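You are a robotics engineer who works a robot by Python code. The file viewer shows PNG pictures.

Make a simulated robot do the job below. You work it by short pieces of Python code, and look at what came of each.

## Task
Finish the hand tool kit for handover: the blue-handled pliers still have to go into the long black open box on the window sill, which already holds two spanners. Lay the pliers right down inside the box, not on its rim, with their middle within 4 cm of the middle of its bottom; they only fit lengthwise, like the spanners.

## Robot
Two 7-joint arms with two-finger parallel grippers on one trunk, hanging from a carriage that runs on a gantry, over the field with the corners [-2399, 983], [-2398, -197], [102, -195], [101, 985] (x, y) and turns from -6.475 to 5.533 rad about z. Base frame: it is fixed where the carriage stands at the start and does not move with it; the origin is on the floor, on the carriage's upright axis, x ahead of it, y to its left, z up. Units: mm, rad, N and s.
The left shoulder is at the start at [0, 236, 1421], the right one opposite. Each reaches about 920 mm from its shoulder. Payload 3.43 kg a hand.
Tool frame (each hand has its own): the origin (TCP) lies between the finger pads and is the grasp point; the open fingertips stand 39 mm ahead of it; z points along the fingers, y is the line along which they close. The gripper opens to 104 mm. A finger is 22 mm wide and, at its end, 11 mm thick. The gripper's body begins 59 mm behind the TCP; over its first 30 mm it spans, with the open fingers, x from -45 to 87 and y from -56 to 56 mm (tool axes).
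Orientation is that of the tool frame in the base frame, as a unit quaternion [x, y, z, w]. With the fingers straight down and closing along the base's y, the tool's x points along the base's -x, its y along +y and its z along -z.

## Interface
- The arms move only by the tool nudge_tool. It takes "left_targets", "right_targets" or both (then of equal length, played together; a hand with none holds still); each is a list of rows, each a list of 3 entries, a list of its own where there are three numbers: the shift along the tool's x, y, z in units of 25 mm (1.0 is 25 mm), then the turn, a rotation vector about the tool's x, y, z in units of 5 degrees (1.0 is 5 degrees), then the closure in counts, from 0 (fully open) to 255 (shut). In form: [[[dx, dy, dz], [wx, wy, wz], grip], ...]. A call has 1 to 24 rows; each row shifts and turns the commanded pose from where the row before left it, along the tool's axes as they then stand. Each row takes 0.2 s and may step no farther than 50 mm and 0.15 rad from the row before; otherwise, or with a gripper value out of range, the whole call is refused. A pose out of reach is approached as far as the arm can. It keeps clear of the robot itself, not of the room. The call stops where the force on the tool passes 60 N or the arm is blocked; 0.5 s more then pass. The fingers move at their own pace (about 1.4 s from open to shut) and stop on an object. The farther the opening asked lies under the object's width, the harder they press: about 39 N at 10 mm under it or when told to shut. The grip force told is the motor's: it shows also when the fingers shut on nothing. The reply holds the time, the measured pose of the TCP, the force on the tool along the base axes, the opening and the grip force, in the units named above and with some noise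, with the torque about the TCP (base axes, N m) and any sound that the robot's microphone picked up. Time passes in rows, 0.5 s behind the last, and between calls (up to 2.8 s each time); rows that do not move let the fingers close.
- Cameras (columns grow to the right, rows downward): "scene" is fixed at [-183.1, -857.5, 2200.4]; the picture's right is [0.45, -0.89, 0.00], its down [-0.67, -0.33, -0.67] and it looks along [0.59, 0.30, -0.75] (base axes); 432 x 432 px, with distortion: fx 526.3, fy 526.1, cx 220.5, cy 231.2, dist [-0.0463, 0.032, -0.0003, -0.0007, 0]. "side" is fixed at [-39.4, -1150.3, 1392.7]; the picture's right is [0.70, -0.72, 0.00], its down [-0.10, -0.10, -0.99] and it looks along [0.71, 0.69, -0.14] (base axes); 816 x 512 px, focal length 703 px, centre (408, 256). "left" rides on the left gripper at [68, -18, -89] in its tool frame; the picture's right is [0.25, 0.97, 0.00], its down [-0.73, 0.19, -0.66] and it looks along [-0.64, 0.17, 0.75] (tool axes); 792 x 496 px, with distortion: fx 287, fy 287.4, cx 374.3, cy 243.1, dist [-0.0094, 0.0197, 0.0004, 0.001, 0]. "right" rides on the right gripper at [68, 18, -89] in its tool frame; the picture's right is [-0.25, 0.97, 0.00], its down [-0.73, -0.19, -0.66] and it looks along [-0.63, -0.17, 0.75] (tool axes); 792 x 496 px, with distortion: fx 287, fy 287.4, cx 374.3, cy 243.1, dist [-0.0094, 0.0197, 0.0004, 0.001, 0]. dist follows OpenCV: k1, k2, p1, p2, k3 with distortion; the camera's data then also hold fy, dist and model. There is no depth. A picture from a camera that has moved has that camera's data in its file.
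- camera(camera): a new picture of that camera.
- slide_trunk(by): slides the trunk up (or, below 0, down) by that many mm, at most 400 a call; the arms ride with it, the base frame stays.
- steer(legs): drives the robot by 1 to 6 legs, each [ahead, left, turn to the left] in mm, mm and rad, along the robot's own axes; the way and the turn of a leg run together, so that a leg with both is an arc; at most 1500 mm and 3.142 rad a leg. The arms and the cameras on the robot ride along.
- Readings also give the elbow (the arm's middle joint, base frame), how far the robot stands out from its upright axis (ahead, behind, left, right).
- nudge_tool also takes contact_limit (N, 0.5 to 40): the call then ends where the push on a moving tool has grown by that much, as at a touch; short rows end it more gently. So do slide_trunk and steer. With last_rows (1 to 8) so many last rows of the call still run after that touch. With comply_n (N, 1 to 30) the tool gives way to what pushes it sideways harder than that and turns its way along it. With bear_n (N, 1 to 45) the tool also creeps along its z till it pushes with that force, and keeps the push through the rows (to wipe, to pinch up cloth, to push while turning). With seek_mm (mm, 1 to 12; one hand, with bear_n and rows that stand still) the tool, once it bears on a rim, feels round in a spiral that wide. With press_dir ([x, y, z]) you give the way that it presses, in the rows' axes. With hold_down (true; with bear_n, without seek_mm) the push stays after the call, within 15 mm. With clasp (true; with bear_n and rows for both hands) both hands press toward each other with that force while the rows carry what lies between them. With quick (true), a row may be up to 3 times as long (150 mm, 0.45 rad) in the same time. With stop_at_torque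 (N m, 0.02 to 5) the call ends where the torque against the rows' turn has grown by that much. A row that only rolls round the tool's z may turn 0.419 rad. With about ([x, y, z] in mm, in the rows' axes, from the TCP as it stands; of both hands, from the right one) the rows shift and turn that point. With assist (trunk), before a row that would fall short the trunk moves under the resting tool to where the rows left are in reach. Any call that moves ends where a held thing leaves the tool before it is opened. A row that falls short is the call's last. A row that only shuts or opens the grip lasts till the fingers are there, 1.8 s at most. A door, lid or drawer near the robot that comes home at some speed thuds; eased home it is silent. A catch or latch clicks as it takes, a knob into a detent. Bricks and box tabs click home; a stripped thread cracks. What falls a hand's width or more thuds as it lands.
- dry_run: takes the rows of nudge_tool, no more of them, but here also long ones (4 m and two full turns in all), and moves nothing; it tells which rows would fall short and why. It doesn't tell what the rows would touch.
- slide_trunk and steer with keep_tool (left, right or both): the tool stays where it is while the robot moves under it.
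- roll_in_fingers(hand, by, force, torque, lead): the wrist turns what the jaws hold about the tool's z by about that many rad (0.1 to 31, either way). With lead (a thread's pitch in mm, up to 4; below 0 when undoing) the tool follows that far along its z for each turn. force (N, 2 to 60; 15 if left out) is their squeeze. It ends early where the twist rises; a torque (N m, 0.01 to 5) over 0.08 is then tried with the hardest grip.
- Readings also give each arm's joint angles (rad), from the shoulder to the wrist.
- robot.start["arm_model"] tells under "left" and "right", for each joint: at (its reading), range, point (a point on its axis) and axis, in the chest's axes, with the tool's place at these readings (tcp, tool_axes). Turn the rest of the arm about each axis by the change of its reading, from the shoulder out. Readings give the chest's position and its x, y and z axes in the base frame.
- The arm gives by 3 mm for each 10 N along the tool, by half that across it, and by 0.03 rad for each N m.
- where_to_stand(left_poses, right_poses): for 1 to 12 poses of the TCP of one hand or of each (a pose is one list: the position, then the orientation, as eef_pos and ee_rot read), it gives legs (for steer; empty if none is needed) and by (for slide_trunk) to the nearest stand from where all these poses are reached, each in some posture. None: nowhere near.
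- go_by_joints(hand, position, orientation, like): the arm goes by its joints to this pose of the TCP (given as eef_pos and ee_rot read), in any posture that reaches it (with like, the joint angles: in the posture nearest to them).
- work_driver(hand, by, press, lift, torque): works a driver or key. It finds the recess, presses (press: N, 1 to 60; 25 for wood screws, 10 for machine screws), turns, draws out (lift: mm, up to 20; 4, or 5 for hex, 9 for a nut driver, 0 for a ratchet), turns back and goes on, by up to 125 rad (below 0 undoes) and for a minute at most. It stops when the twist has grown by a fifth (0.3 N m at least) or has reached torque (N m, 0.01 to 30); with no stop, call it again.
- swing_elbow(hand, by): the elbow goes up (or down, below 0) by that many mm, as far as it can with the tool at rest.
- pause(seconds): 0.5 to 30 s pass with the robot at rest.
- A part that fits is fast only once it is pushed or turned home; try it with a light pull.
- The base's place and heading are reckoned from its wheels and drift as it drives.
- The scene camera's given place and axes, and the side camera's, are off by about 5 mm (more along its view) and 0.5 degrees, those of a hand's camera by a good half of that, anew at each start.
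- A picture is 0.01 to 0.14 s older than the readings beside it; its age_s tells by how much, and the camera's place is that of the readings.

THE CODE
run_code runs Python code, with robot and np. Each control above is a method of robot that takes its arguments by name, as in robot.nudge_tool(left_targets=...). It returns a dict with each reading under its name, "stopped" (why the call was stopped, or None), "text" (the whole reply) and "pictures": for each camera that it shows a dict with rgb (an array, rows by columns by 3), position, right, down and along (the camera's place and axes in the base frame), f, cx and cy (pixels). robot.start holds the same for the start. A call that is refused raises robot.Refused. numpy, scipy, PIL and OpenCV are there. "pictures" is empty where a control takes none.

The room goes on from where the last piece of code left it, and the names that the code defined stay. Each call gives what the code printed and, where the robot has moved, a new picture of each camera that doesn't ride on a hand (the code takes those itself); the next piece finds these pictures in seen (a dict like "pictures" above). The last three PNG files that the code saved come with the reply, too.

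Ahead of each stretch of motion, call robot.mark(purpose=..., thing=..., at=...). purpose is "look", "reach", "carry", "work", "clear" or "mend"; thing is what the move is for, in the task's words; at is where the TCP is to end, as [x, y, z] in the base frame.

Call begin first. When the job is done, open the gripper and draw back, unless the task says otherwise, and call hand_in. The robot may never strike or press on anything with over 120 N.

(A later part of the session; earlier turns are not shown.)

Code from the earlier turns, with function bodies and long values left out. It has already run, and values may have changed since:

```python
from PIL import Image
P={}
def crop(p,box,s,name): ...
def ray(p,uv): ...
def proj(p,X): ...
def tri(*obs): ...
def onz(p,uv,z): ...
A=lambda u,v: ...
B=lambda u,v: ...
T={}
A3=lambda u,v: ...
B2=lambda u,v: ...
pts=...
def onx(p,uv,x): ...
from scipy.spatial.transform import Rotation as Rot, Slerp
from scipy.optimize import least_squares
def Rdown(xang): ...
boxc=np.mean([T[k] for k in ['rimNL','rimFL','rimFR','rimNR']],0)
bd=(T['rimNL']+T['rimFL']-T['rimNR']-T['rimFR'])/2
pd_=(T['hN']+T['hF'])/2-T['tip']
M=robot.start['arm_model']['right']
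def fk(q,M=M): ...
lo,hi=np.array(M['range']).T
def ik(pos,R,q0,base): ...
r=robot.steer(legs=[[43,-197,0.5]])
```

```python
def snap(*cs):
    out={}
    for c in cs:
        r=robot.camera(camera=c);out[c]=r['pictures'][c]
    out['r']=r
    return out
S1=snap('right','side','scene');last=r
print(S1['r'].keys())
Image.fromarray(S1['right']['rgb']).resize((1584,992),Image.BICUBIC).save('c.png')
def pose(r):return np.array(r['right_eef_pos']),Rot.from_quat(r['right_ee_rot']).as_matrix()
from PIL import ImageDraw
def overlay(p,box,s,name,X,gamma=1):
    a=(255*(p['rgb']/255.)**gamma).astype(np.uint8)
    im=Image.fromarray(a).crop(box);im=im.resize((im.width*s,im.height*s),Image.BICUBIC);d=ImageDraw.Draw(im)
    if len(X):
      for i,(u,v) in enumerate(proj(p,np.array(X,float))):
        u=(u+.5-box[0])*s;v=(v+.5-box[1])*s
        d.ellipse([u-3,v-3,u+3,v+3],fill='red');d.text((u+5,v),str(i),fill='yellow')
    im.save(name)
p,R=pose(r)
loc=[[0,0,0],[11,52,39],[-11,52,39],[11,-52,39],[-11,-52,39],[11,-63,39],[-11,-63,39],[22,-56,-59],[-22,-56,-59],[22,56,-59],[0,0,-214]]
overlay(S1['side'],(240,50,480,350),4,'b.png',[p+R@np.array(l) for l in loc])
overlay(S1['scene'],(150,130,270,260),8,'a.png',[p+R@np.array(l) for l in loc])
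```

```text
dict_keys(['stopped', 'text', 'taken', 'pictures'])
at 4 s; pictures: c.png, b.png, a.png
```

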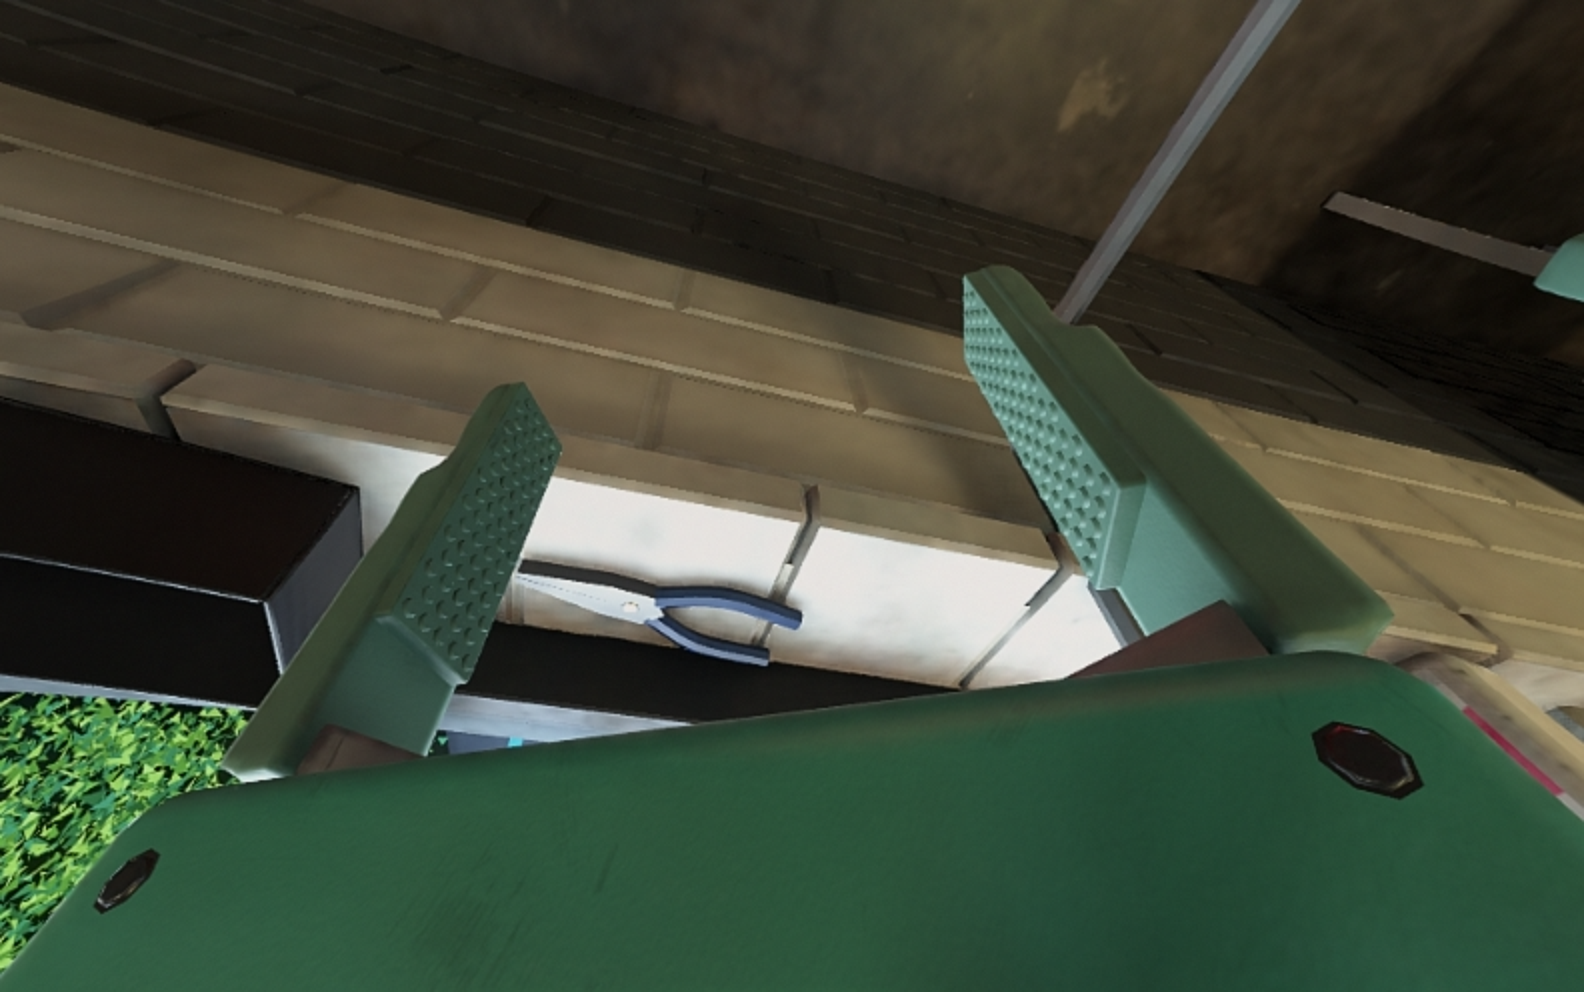

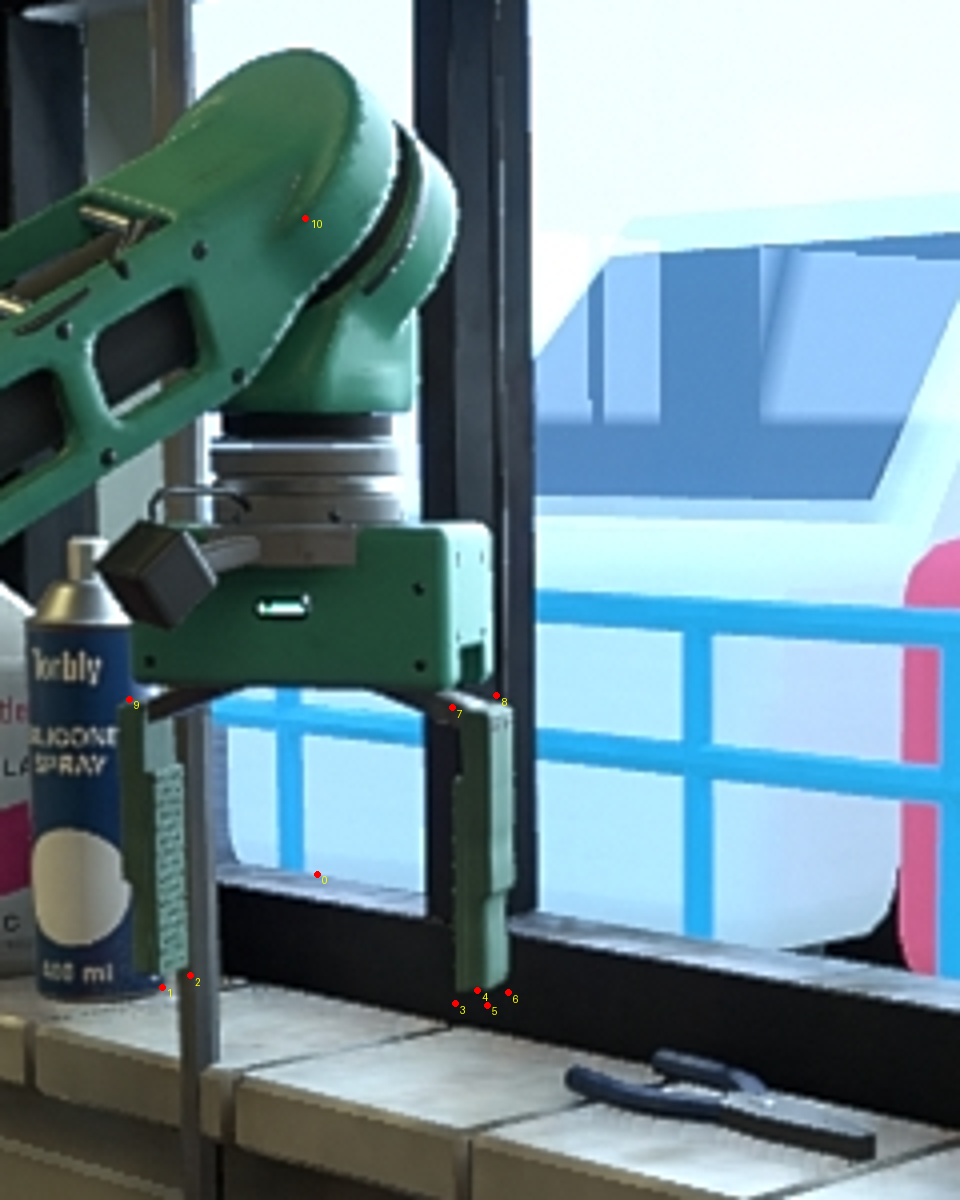

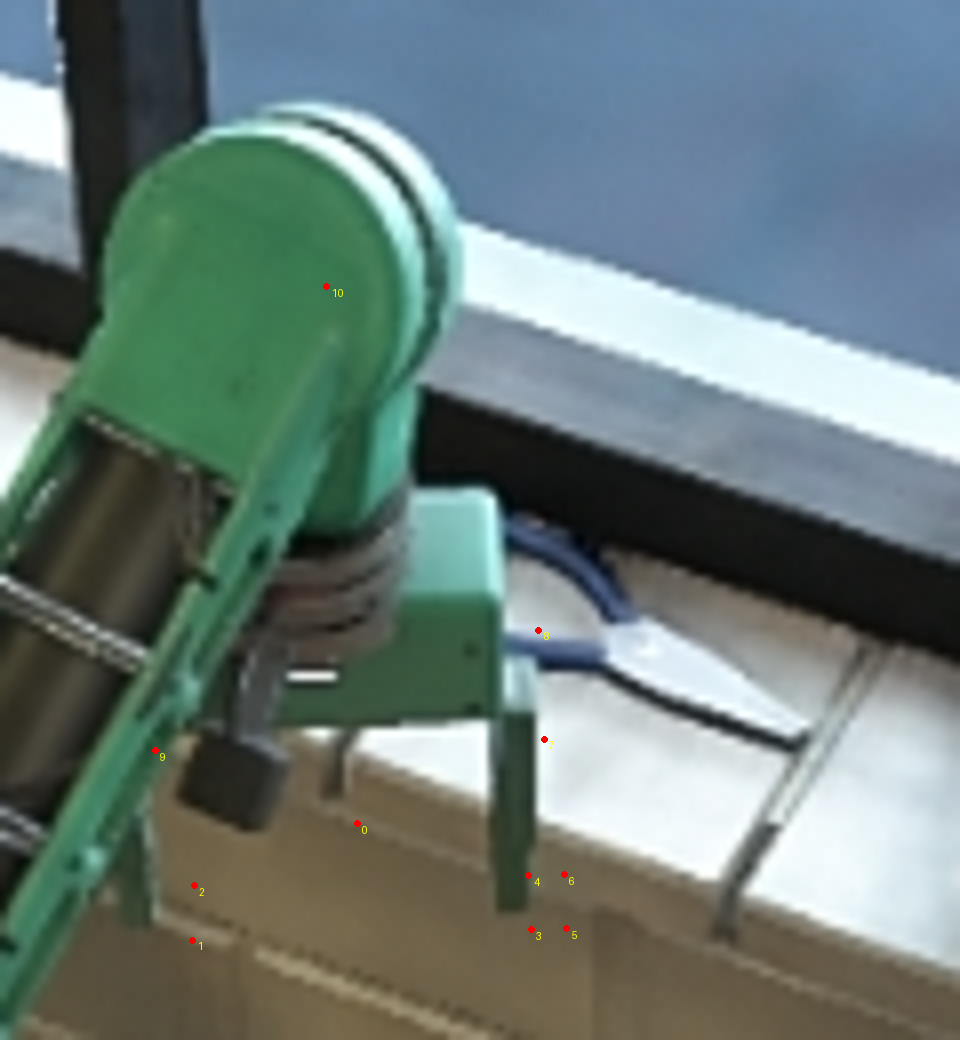

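```python
def adj(p,rv,dt=(0,0,0)):
    q=dict(p);Rr=Rot.from_rotvec(rv).as_matrix()
    for k in ('right','down','along'):q[k]=Rr@np.array(p[k])
    q['position']=np.array(p['position'])+dt
    return q
H2=lambda u,v:(u/2-.5,v/2-.5)
p1,R1=pose(last)
sc=lambda u,v:(150+u/8-.5,130+v/8-.5); sd=lambda u,v:(240+u/4-.5,50+v/4-.5)
fid=[('scene',[11,-52,39],sc(495,912)),('scene',[11,-63,39],sc(529,912)),('scene',[11,52,39],sc(153,926)),
('side',[11,-52,39],sd(456,991)),('side',[11,-63,39],sd(488,992)),('side',[11,52,39],sd(161,974)),
('right',[11,-52,39],H2(524,382)),('right',[-11,-52,39],H2(562,446)),('right',[11,52,39],H2(964,274)),('right',[-11,52,39],H2(965,362))]
for c,l,uv in fid: print(c,proj(S1[c],p1+R1@np.array(l))[0]-uv)
feat={'rimNL':{'scene':A(465,276),'side':B(499,143),'right':H2(266,601)},
'botNL':{'scene':A(457,356),'side':B(496,340),'right':H2(359,487)},
'rimFL':{'scene':A(555,168),'side':B(692,109)},'rimFR':{'scene':A(998,366),'side':B(1365,243)},'rimNR':{'scene':A(918,490),'side':B(1165,297)},'botNR':{'scene':A(897,572),'side':B(1160,544)},
'tip':{'scene':A(355,258),'side':B(393,257),'right':H2(517,575)},
'rivet':{'scene':sc(650,650),'side':sd(768,1101),'right':H2(630,606)},
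'hN':{'scene':A(95,164),'side':B(87,191),'right':H2(800,622)},
'hF':{'scene':A(140,122),'side':B(176,175),'right':H2(768,661)},
'neckN':{'scene':sc(607,652),'side':sd(725,1098),'right':H2(655,599)},
'neckF':{'scene':sc(638,618),'side':sd(768,1090),'right':H2(646,623)}}
keys=list(feat)
def cams(x):return {'scene':adj(S1['scene'],x[0:3],x[3:6]),'side':adj(S1['side'],x[6:9],x[9:12]),'right':adj(S1['right'],R1@x[12:15],R1@x[15:18])}
def res(x):
    C=cams(x);o=[x[0:3]/.009,x[3:6]/6,x[6:9]/.009,x[9:12]/6,x[12:15]/.005,x[15:18]/2.5]
    for c,l,uv in fid:o.append((proj(C[c],p1+R1@np.array(l))[0]-uv)/(2 if c=='right' else .6))
    for i,k in enumerate(keys):
        for c,uv in feat[k].items():o.append((proj(C[c],x[18+3*i:21+3*i])[0]-uv)/(1 if c=='right' else .6))
    return np.concatenate(o)
x0=np.r_[np.zeros(18),np.concatenate([tri(*[(S1[c],uv) for c,uv in feat[k].items()])[0] for k in keys])]
s=least_squares(res,x0,x_scale=np.r_[[.01]*3,[5]*3,[.01]*3,[5]*3,[.01]*3,[5]*3,[5]*3*len(keys)]);cal=s.x[:18]
print(s.cost,np.round(cal,4).tolist())
F={k:s.x[18+3*i:21+3*i] for i,k in enumerate(keys)}
for k in F:print(k,F[k])
```

```text
scene [4.51 2.21]
scene [4.73 2.08]
scene [4.97 1.75]
side [-0.23  3.14]
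side [-0.24  3.33]
side [0.33 3.38]
right [ 6.79 -5.34]
right [ 7.15 -3.19]
right [-0.93 -4.2 ]
right [-0.65 -4.61]
11.770967380320497 [-0.001, 0.0024, -0.0094, 1.908, -2.7666, -3.4837, -0.0007, 0.0058, -0.0009, 0.6896, 1.0907, -0.7991, 0.0037, 0.0005, -0.0026, -0.4886, 1.6273, 4.2225]
rimNL [ 700.58 -577.05 1191.88]
botNL [ 701.37 -576.43 1123.26]
rimFL [ 793.46 -591.53 1191.94]
rimFR [ 761.16 -843.09 1192.19]
rimNR [ 665.8  -827.97 1192.37]
botNR [ 666.81 -829.6  1123.98]
tip [ 738.1  -499.73 1131.73]
rivet [ 749.12 -436.9  1132.76]
hN [ 737.94 -338.39 1131.8 ]
hF [ 781.11 -346.1  1132.34]
neckN [ 738.91 -424.01 1133.59]
neckF [ 761.33 -426.05 1133.35]
at 4 s; pictures: none, as the robot has not moved
```

```python
def rows_from(p0,R0,path):
    rows=[]
    for p,R,g in path:
        d=R0.T@(np.array(p)-p0)/25;w=np.degrees(Rot.from_matrix(R0.T@R).as_rotvec())/5
        rows.append([d.tolist(),w.tolist(),int(g)]);p0=np.array(p,float);R0=R
    return rows
def ease(n):
    u=np.linspace(0,1,n+1)[1:];return .5*u+.5*(3*u**2-2*u**3)
def bez(Ps,u):
    Ps=[np.array(p,float) for p in Ps]
    while len(Ps)>1:Ps=[a+(b-a)*u for a,b in zip(Ps[:-1],Ps[1:])]
    return Ps[0]
def slerp(Ra,Rb,u):return Ra@Rot.from_rotvec(Rot.from_matrix(Ra.T@Rb).as_rotvec()*u).as_matrix()
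p0,R0=pose(last);Rg=Rdown(np.radians(262.2))
path=[(bez([p0,[700,-430,1250],[749,-433,1215]],u),slerp(R0,Rg,u),142) for u in ease(10)]
rows=rows_from(p0,R0,path)
d=robot.dry_run(right_targets=rows);print(d['text'])
pp=path+[([749,-433,1172],Rg,142),([730,-440,1275],Rg,142),([725,-570,1275],Rg,142),([729,-720,1270],Rg,142),([729,-720,1180],Rg,142)]
print(robot.dry_run(right_targets=rows_from(p0,R0,pp))['text'])
```

```text
every row is in reach
every row is in reach
at 4 s; pictures: scene, side
```

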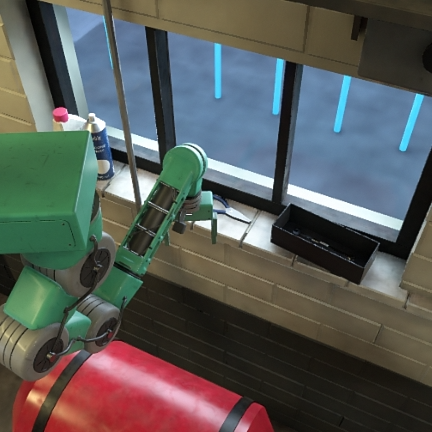

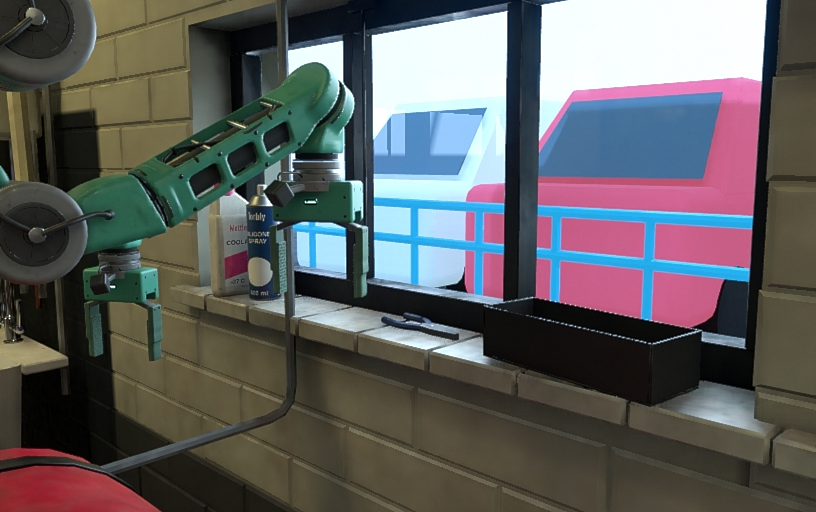

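```python
robot.mark(purpose="reach",thing="blue-handled pliers",at=[749,-433,1215])
last=robot.nudge_tool(right_targets=rows);print(last['text'])
def calsnap(r):
    S=snap('right','side','scene');p,R=pose(r)
    return {'scene':adj(S['scene'],cal[0:3],cal[3:6]),'side':adj(S['side'],cal[6:9],cal[9:12]),'right':adj(S['right'],R@cal[12:15],R@cal[15:18]),'p':p,'R':R,'raw':S}
S2=calsnap(last);p2,R2=pose(last);w=last['right_width']/2
X=[F[k] for k in ['tip','rivet','hN','hF','neckN','neckF']]+[p2+R2@np.array([a,b*w,39]) for a in (11,-11) for b in (1,-1)]
overlay(S2['right'],(0,0,792,496),2,'c.png',X)
overlay(S2['side'],(340,170,520,370),5,'b.png',X)
```

```text
clock: 6.3
left_eef_pos: [454.7, -7.3, 1100.0]
left_ee_rot: [-0.251, 0.968, -0.001, 0.0]
left_ft_force: [0.7, -1.0, -1.2]
left_ft_torque: [0.03, 0.01, 0.01]
left_width: 103.8
left_gripper_force: 0.1
left_joint angles: [-0.578, -0.12, 0.757, 1.203, 0.86, -2.328, 1.438]
left_elbow: [83.7, 22.3, 1249.3]
right_eef_pos: [747.5, -432.9, 1214.9]
right_ee_rot: [-0.656, 0.755, 0.002, -0.002]
right_ft_force: [-0.5, -0.3, 0.4]
right_ft_torque: [0.01, 0.01, 0.01]
right_width: 45.8
right_gripper_force: 0.1
right_joint angles: [0.592, 0.079, 1.182, 0.639, 2.197, 2.447, 0.677]
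right_elbow: [383.6, -400.0, 1341.8]
right joints allow a turn about the tool's z of: [2.618, -3.84]
trunk travel left (down, up): [-532.0, 108.0]
robot x, y, heading: [91.1, -183.7, 0.505]
stands out: [512.0, 106.0, 334.0, 608.0]
chest position: [89.9, -179.7, 1518.4]
chest axes: [[0.8745, 0.485, -0.0001], [-0.485, 0.8745, 0.0001], [0.0002, 0.0, 1.0]]
at 6 s; pictures: scene, side, c.png, b.png
```

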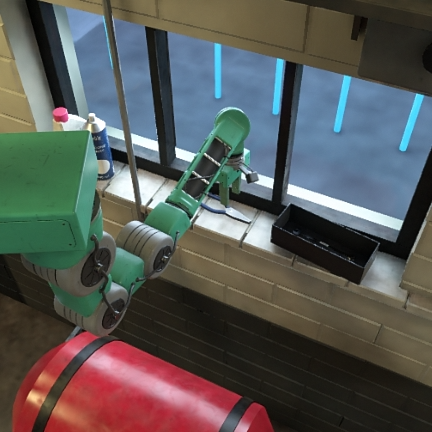

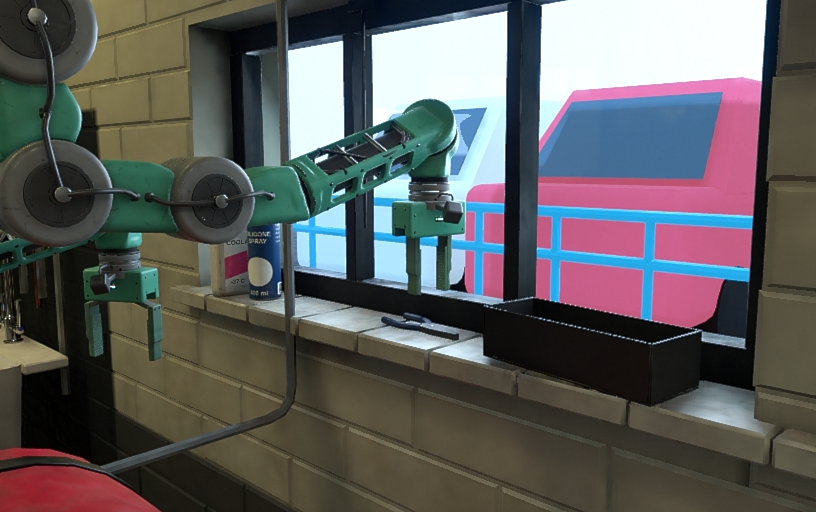

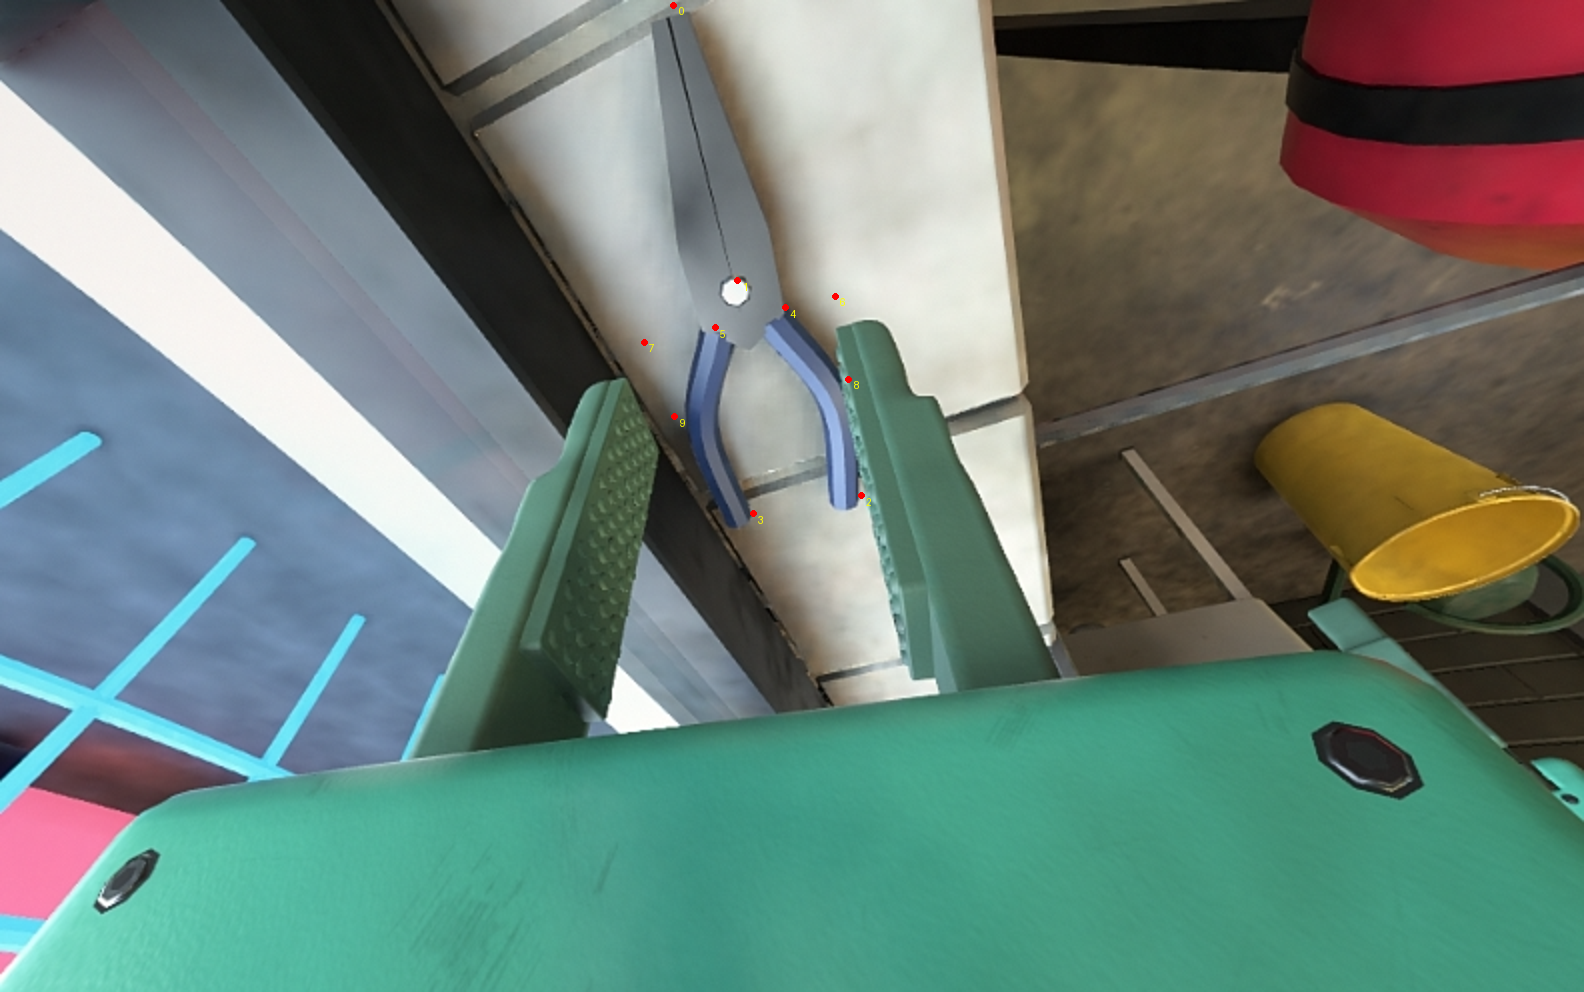

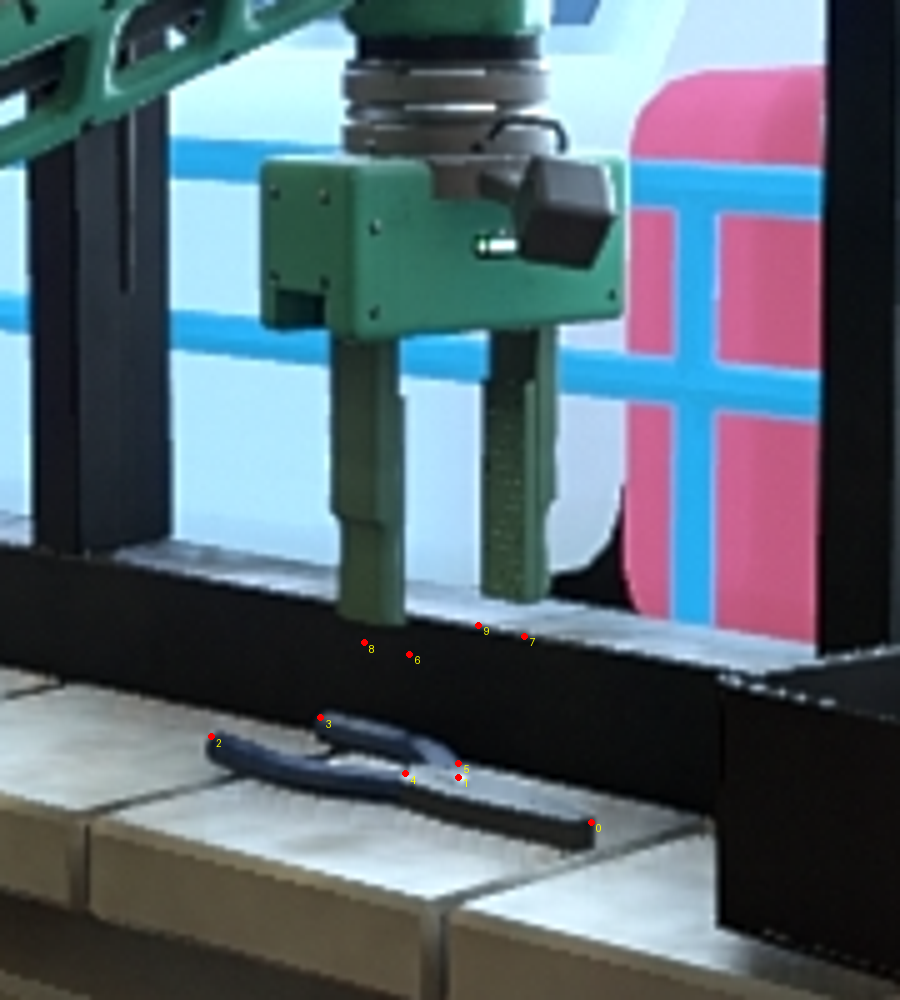

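```python
sd2=lambda u,v:(340+u/5-.5,170+v/5-.5)
fid2=[('right',[11,-w],H2(625,379)),('right',[-11,-w],H2(659,444)),('right',[11,w],H2(836,327)),('side',[11,w],sd2(406,623)),('side',[11,-w],sd2(524,604)),('side',[-11,-w],sd2(481,596))]
f2={'tip':H2(668,18),'rivet':H2(735,291),'hN':H2(843,509),'hF':H2(739,525)}
def res2(x):
    C=cams(x);C2=dict(C);C2['right']=adj(S2['raw']['right'],R2@x[12:15],R2@x[15:18])
    o=[x[0:3]/.009,x[3:6]/6,x[6:9]/.009,x[9:12]/6,x[12:15]/.005,x[15:18]/2.5]
    hw=x[-2]
    for c,l,uv in fid:o.append((proj(C[c],p1+R1@np.array([np.sign(l[0])*hw,l[1],l[2]]))[0]-uv)/(1.5 if c=='right' else .6))
    for c,l,uv in fid2:o.append((proj(C2[c],p2+R2@np.array([np.sign(l[0])*hw,l[1],x[-1]]))[0]-uv)/(1.5 if c=='right' else .6))
    for i,k in enumerate(keys):
        sg=3 if k in('hN','hF','neckN','neckF') else 1
        for c,uv in feat[k].items():o.append((proj(C[c],x[18+3*i:21+3*i])[0]-uv)/(1 if c=='right' else .6)/sg)
        if k in f2:o.append((proj(C2['right'],x[18+3*i:21+3*i])[0]-f2[k])/1.5/sg)
    return np.concatenate(o)
s2=least_squares(res2,np.r_[s.x,11,30],x_scale=np.r_[[.01]*3,[5]*3,[.01]*3,[5]*3,[.01]*3,[5]*3,[5]*3*len(keys),5,5]);cal=s2.x[:18]
print(s2.cost,np.round(cal,4).tolist(),s2.x[-2:])
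F={k:s2.x[18+3*i:21+3*i] for i,k in enumerate(keys)}
for k in F:print(k,F[k])
C=cams(s2.x);Hc=adj(S2['raw']['right'],R2@cal[12:15],R2@cal[15:18])
zt=F['tip'][2]
for uv in [(767,228),(680,250),(783,310),(703,328),(749,348),(652,20),(688,15)]:print(uv,onz(Hc,H2(*uv),zt))
print('tip bottom',tri((C['side'],sd2(590,849)),(C['right'],H2(521,562))))
print('tile corner',tri((C['side'],sd2(700,822)),(Hc,H2(474,132))))
print('thick',onx(C['side'],sd2(590,849),735),onx(C['side'],sd2(590,824),735))
overlay(S1['right'],(240,260,420,350),8,'a.png',[])
```

```text
28.50348238955832 [-0.0007, -0.0001, -0.0068, 1.2549, -4.2801, -4.9029, 0.0007, 0.0003, 0.0015, 2.1285, 0.0581, -4.7775, 0.0097, -0.0065, -0.0046, -0.02, 3.1634, 5.9314] [10.16 26.96]
rimNL [ 701.61 -576.   1192.48]
botNL [ 702.68 -575.36 1124.01]
rimFL [ 794.47 -590.39 1193.32]
rimFR [ 763.13 -841.88 1192.98]
rimNR [ 667.9  -826.91 1192.62]
botNR [ 669.05 -828.55 1124.29]
tip [ 739.7  -497.77 1132.48]
rivet [ 750.23 -435.1  1133.9 ]
hN [ 743.36 -334.19 1130.72]
hF [ 785.64 -342.69 1132.26]
neckN [ 739.67 -422.88 1134.69]
neckF [ 762.11 -424.88 1134.59]
(767, 228) [ 735.09 -446.94 1132.48]
(680, 250) [ 760.23 -450.76 1132.48]
(783, 310) [ 739.18 -422.72 1132.48]
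(703, 328) [ 764.38 -426.64 1132.48]
(749, 348) [ 753.66 -414.82 1132.48]
(652, 20) [ 743.13 -498.46 1132.48]
(688, 15) [ 735.21 -496.16 1132.48]
tip bottom (array([ 738.27, -498.6 , 1124.5 ]), [np.float64(0.5150074550076701), np.float64(0.5150074550074007)])
tile corner (array([ 798.38, -494.91, 1122.07]), [np.float64(1.9097494758866649), np.float64(1.9097494758869158)])
thick [ 735.   -501.74 1126.1 ] [ 735.   -501.65 1133.61]
at 6 s; pictures: a.png
```

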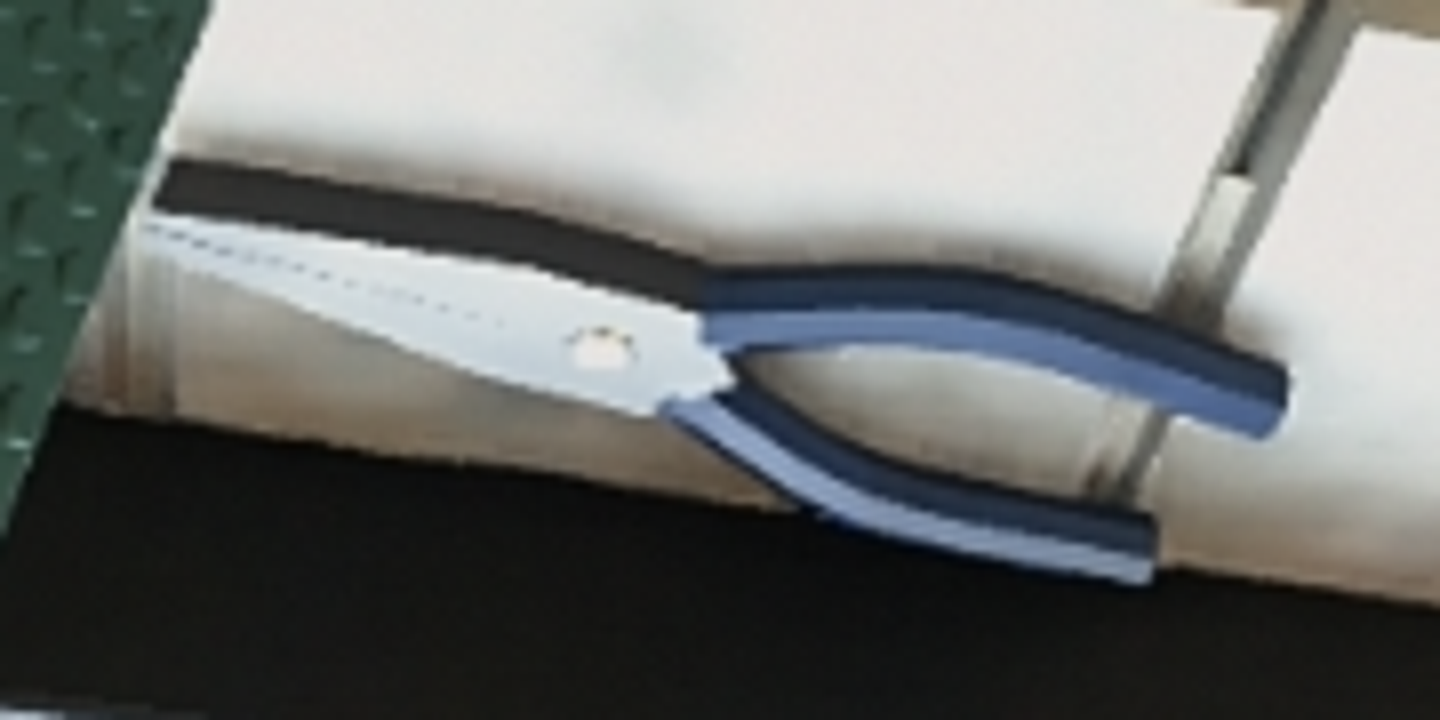

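```python
robot.mark(purpose="reach",thing="blue-handled pliers",at=[749.7,-436.5,1150])
p0,R0=pose(last);Rg=Rdown(np.radians(261.2))
path=[(bez([p0,[749.5,-436.5,1190],[749.5,-436.5,1159]],u),slerp(R0,Rg,u),164) for u in ease(5)]
last=robot.nudge_tool(right_targets=rows_from(p0,R0,path))
def brief(r):print({k:r[k] for k in ['stopped','clock','right_eef_pos','right_ee_rot','right_ft_force','right_ft_torque','right_width','right_gripper_force','right_joint angles']})
brief(last)
S3=calsnap(last)
overlay(S3['right'],(220,0,540,330),4,'c.png',[])
overlay(S3['side'],(360,250,500,370),7,'b.png',[])
```

```text
{'stopped': None, 'clock': 7.8, 'right_eef_pos': [750.6, -436.3, 1158.3], 'right_ee_rot': [-0.653, 0.757, -0.003, 0.002], 'right_ft_force': [-0.3, -0.9, -0.1], 'right_ft_torque': [-0.02, -0.04, -0.03], 'right_width': 37.1, 'right_gripper_force': 0.2, 'right_joint angles': [0.6, 0.073, 1.031, 0.71, 2.314, 2.276, 0.799]}
at 8 s; pictures: scene, side, c.png, b.png
```

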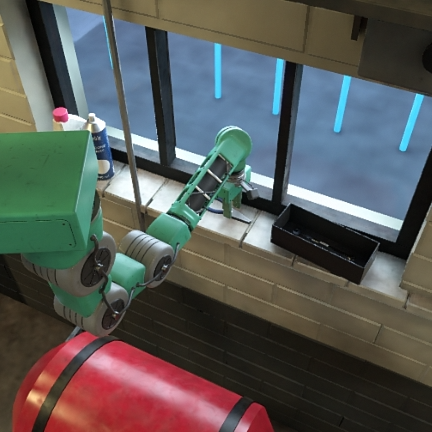

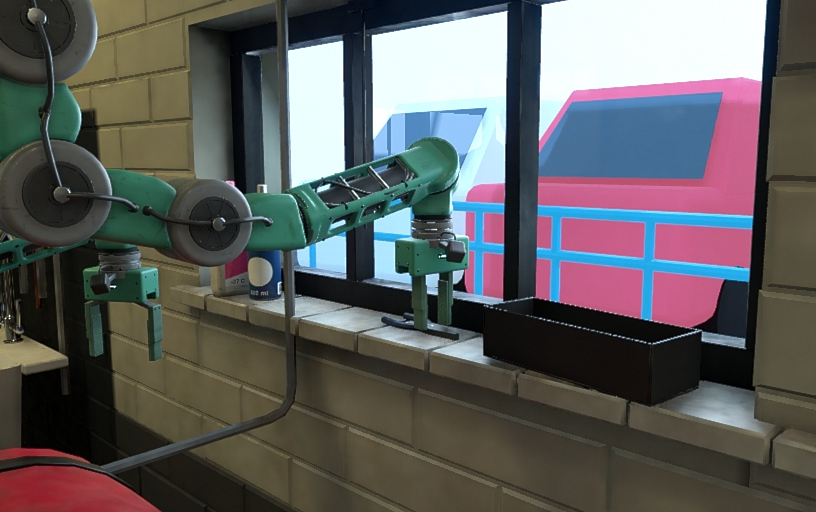

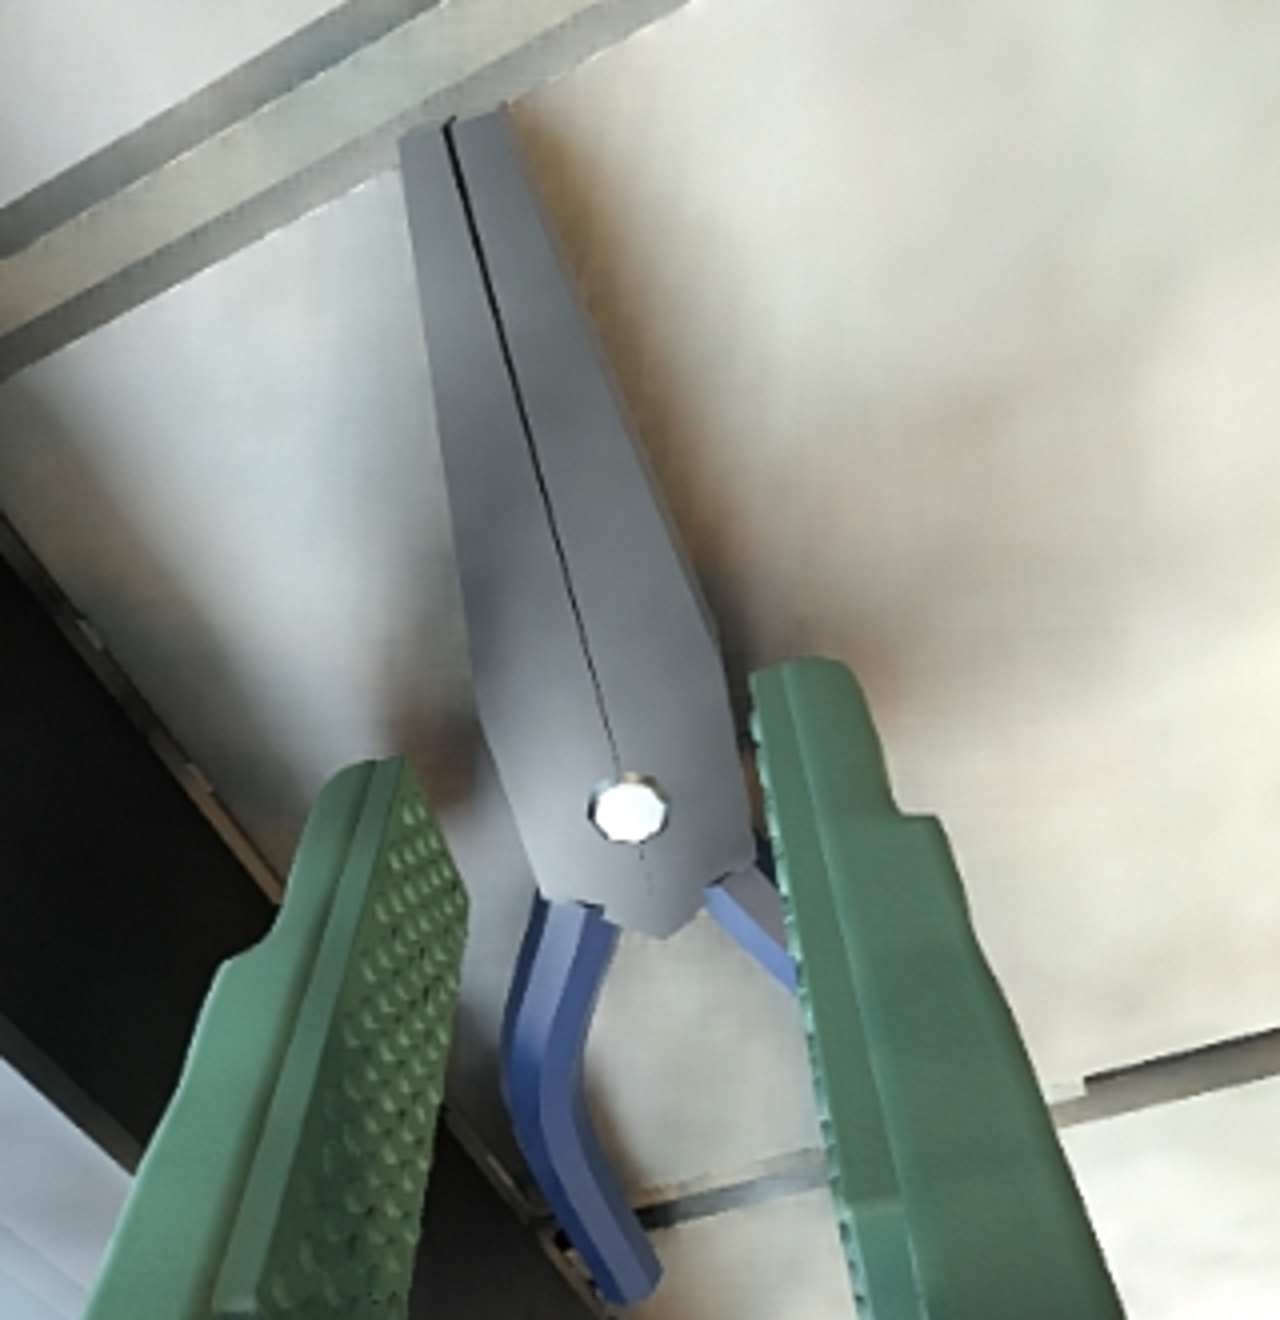

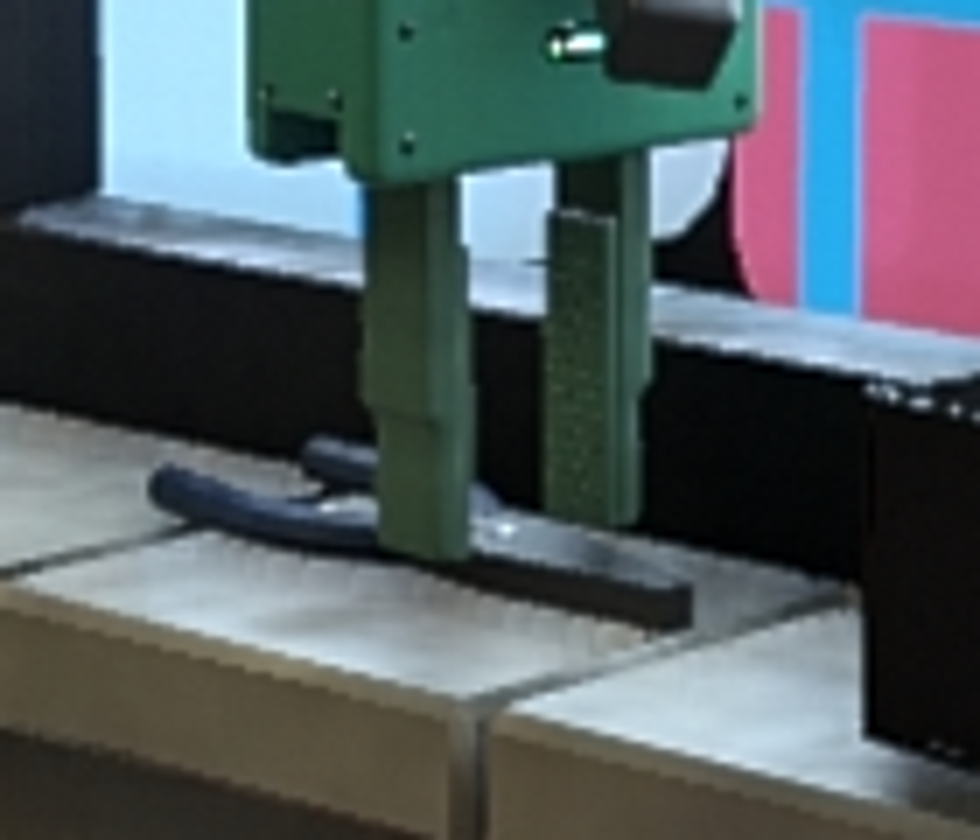

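```python
robot.mark(purpose="reach",thing="blue-handled pliers",at=[749,-436.3,1149])
rows=[[[0,.9/25,2.5/25],[0,0,0],164]]*2+[[[0,0,1.2/25],[0,0,0],164]]*7
last=robot.nudge_tool(right_targets=rows,contact_limit=3);brief(last);ztouch=last['right_eef_pos'][2]
if ztouch<1153:
    last=robot.nudge_tool(right_targets=[[[0,0,0],[0,0,0],255]]);brief(last)
S4=calsnap(last)
overlay(S4['right'],(220,0,540,330),3,'c.png',[])
overlay(S4['side'],(360,250,500,370),7,'b.png',[])
```

```text
{'stopped': "stopped in row 9 (right hand): the force on the tool changed by as much as was asked; the commanded pose now lies on the row's line, as far along as the tool got", 'clock': 10.1, 'right_eef_pos': [750.1, -436.4, 1151.2], 'right_ee_rot': [-0.653, 0.757, -0.003, 0.001], 'right_ft_force': [0.5, 0.0, 0.8], 'right_ft_torque': [0.0, 0.01, 0.0], 'right_width': 37.1, 'right_gripper_force': 0.1, 'right_joint angles': [0.599, 0.068, 1.014, 0.719, 2.328, 2.255, 0.813]}
{'stopped': None, 'clock': 11.2, 'right_eef_pos': [748.6, -436.5, 1149.5], 'right_ee_rot': [-0.653, 0.757, -0.003, 0.001], 'right_ft_force': [0.1, -0.8, 0.8], 'right_ft_torque': [-0.02, 0.04, 0.0], 'right_width': 25.9, 'right_gripper_force': 38.6, 'right_joint angles': [0.597, 0.061, 1.018, 0.723, 2.325, 2.258, 0.812]}
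at 11 s; pictures: scene, side, c.png, b.png
```

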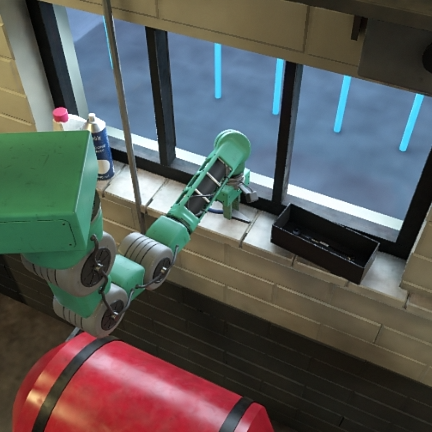

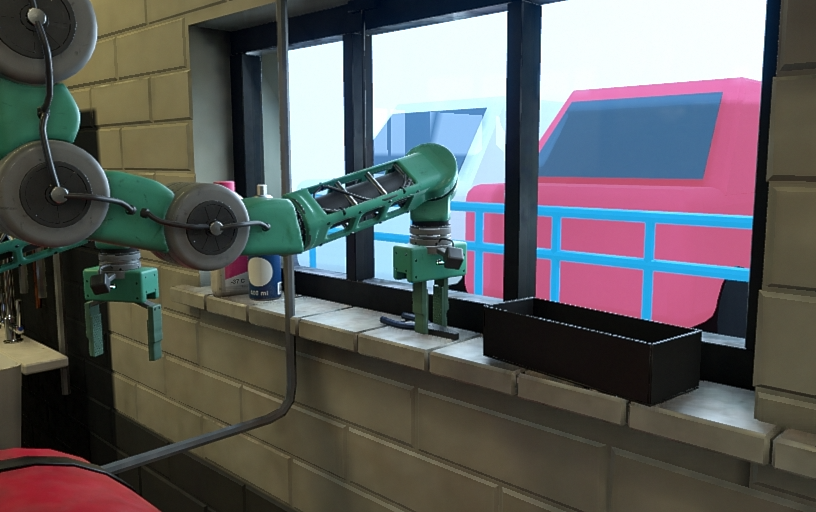

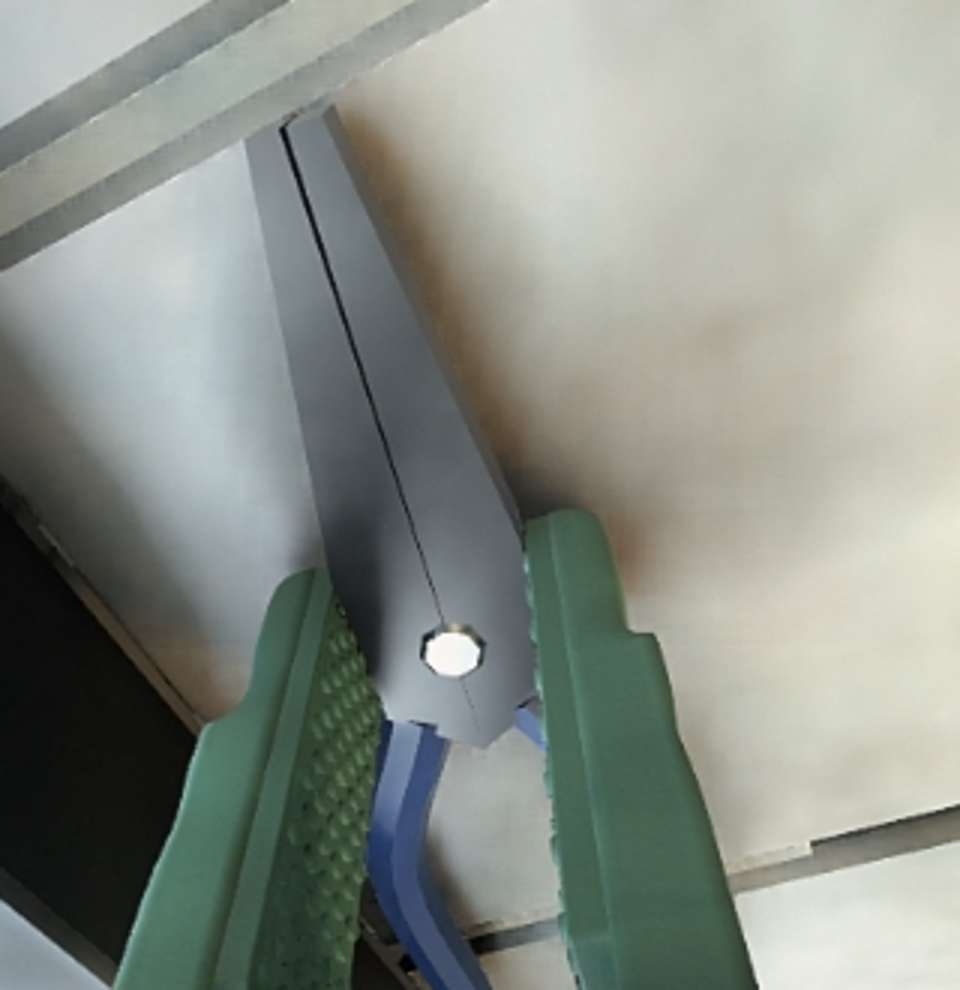

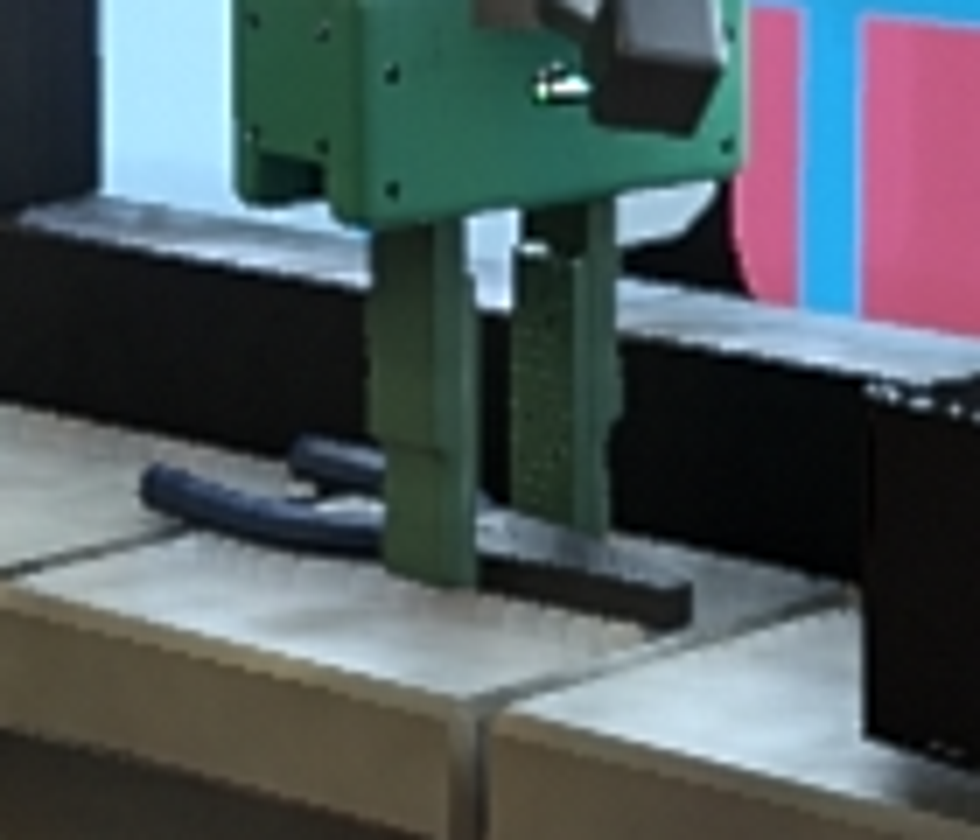

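```python
bc=np.mean([F[k] for k in ['rimNL','rimFL','rimFR','rimNR']],0)
p0,R0=pose(last);Rb=Rdown(np.radians(262.2))
Ps=[p0,[748,-436,1235],[705,-425,1270],[695,-590,1265],[729.5,-726.5,1245]]
uu=np.linspace(0,1,400);cv=np.array([bez(Ps,u) for u in uu]);L=np.r_[0,np.cumsum(np.linalg.norm(np.diff(cv,axis=0),axis=1))]
n=15;t=np.linspace(0,1,n+1)[1:];e=.25*t+.75*(3*t**2-2*t**3)
path=[(bez(Ps,np.interp(a*L[-1],L,uu)),slerp(R0,Rb,a),255) for a in e]
for a in path:print(a[0])
ok=all(p[2]>1238 for p in cv if p[1]<-500) and all(p[0]<724 for p in cv if -610<p[1]<-480)
print(ok)
if ok:
    robot.mark(purpose="carry",thing="blue-handled pliers",at=[729.5,-726.5,1245])
    last=robot.nudge_tool(right_targets=rows_from(p0,R0,path));brief(last)
    S5=calsnap(last)
    overlay(S5['right'],(0,0,792,496),2,'c.png',[F[k] for k in ['rimNL','rimFL']]+[[bc[0],bc[1],1127]],gamma=.55)
    overlay(S5['side'],(460,150,760,420),4,'b.png',[])
```

```text
[ 748.32 -436.41 1159.29]
[ 746.86 -436.31 1175.48]
[ 742.86 -437.38 1196.8 ]
[ 734.96 -444.02 1220.76]
[ 724.73 -463.02 1240.68]
[ 716.81 -492.03 1251.76]
[ 712.26 -525.   1256.74]
[ 710.46 -559.09 1258.29]
[ 710.8  -592.77 1257.79]
[ 712.78 -624.86 1256.07]
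[ 715.95 -654.3  1253.67]
[ 719.8 -680.1 1251. ]
[ 723.76 -701.32 1248.45]
[ 727.21 -717.08 1246.35]
[ 729.5 -726.5 1245. ]
True
{'stopped': None, 'clock': 14.7, 'right_eef_pos': [728.8, -725.5, 1244.6], 'right_ee_rot': [-0.657, 0.754, 0.001, -0.001], 'right_ft_force': [-0.1, 0.0, -1.9], 'right_ft_torque': [-0.06, 0.02, 0.02], 'right_width': 25.9, 'right_gripper_force': 39.2, 'right_joint angles': [1.08, 0.567, 0.89, 0.368, 2.295, 2.307, 0.288]}
at 15 s; pictures: scene, side, c.png, b.png
```

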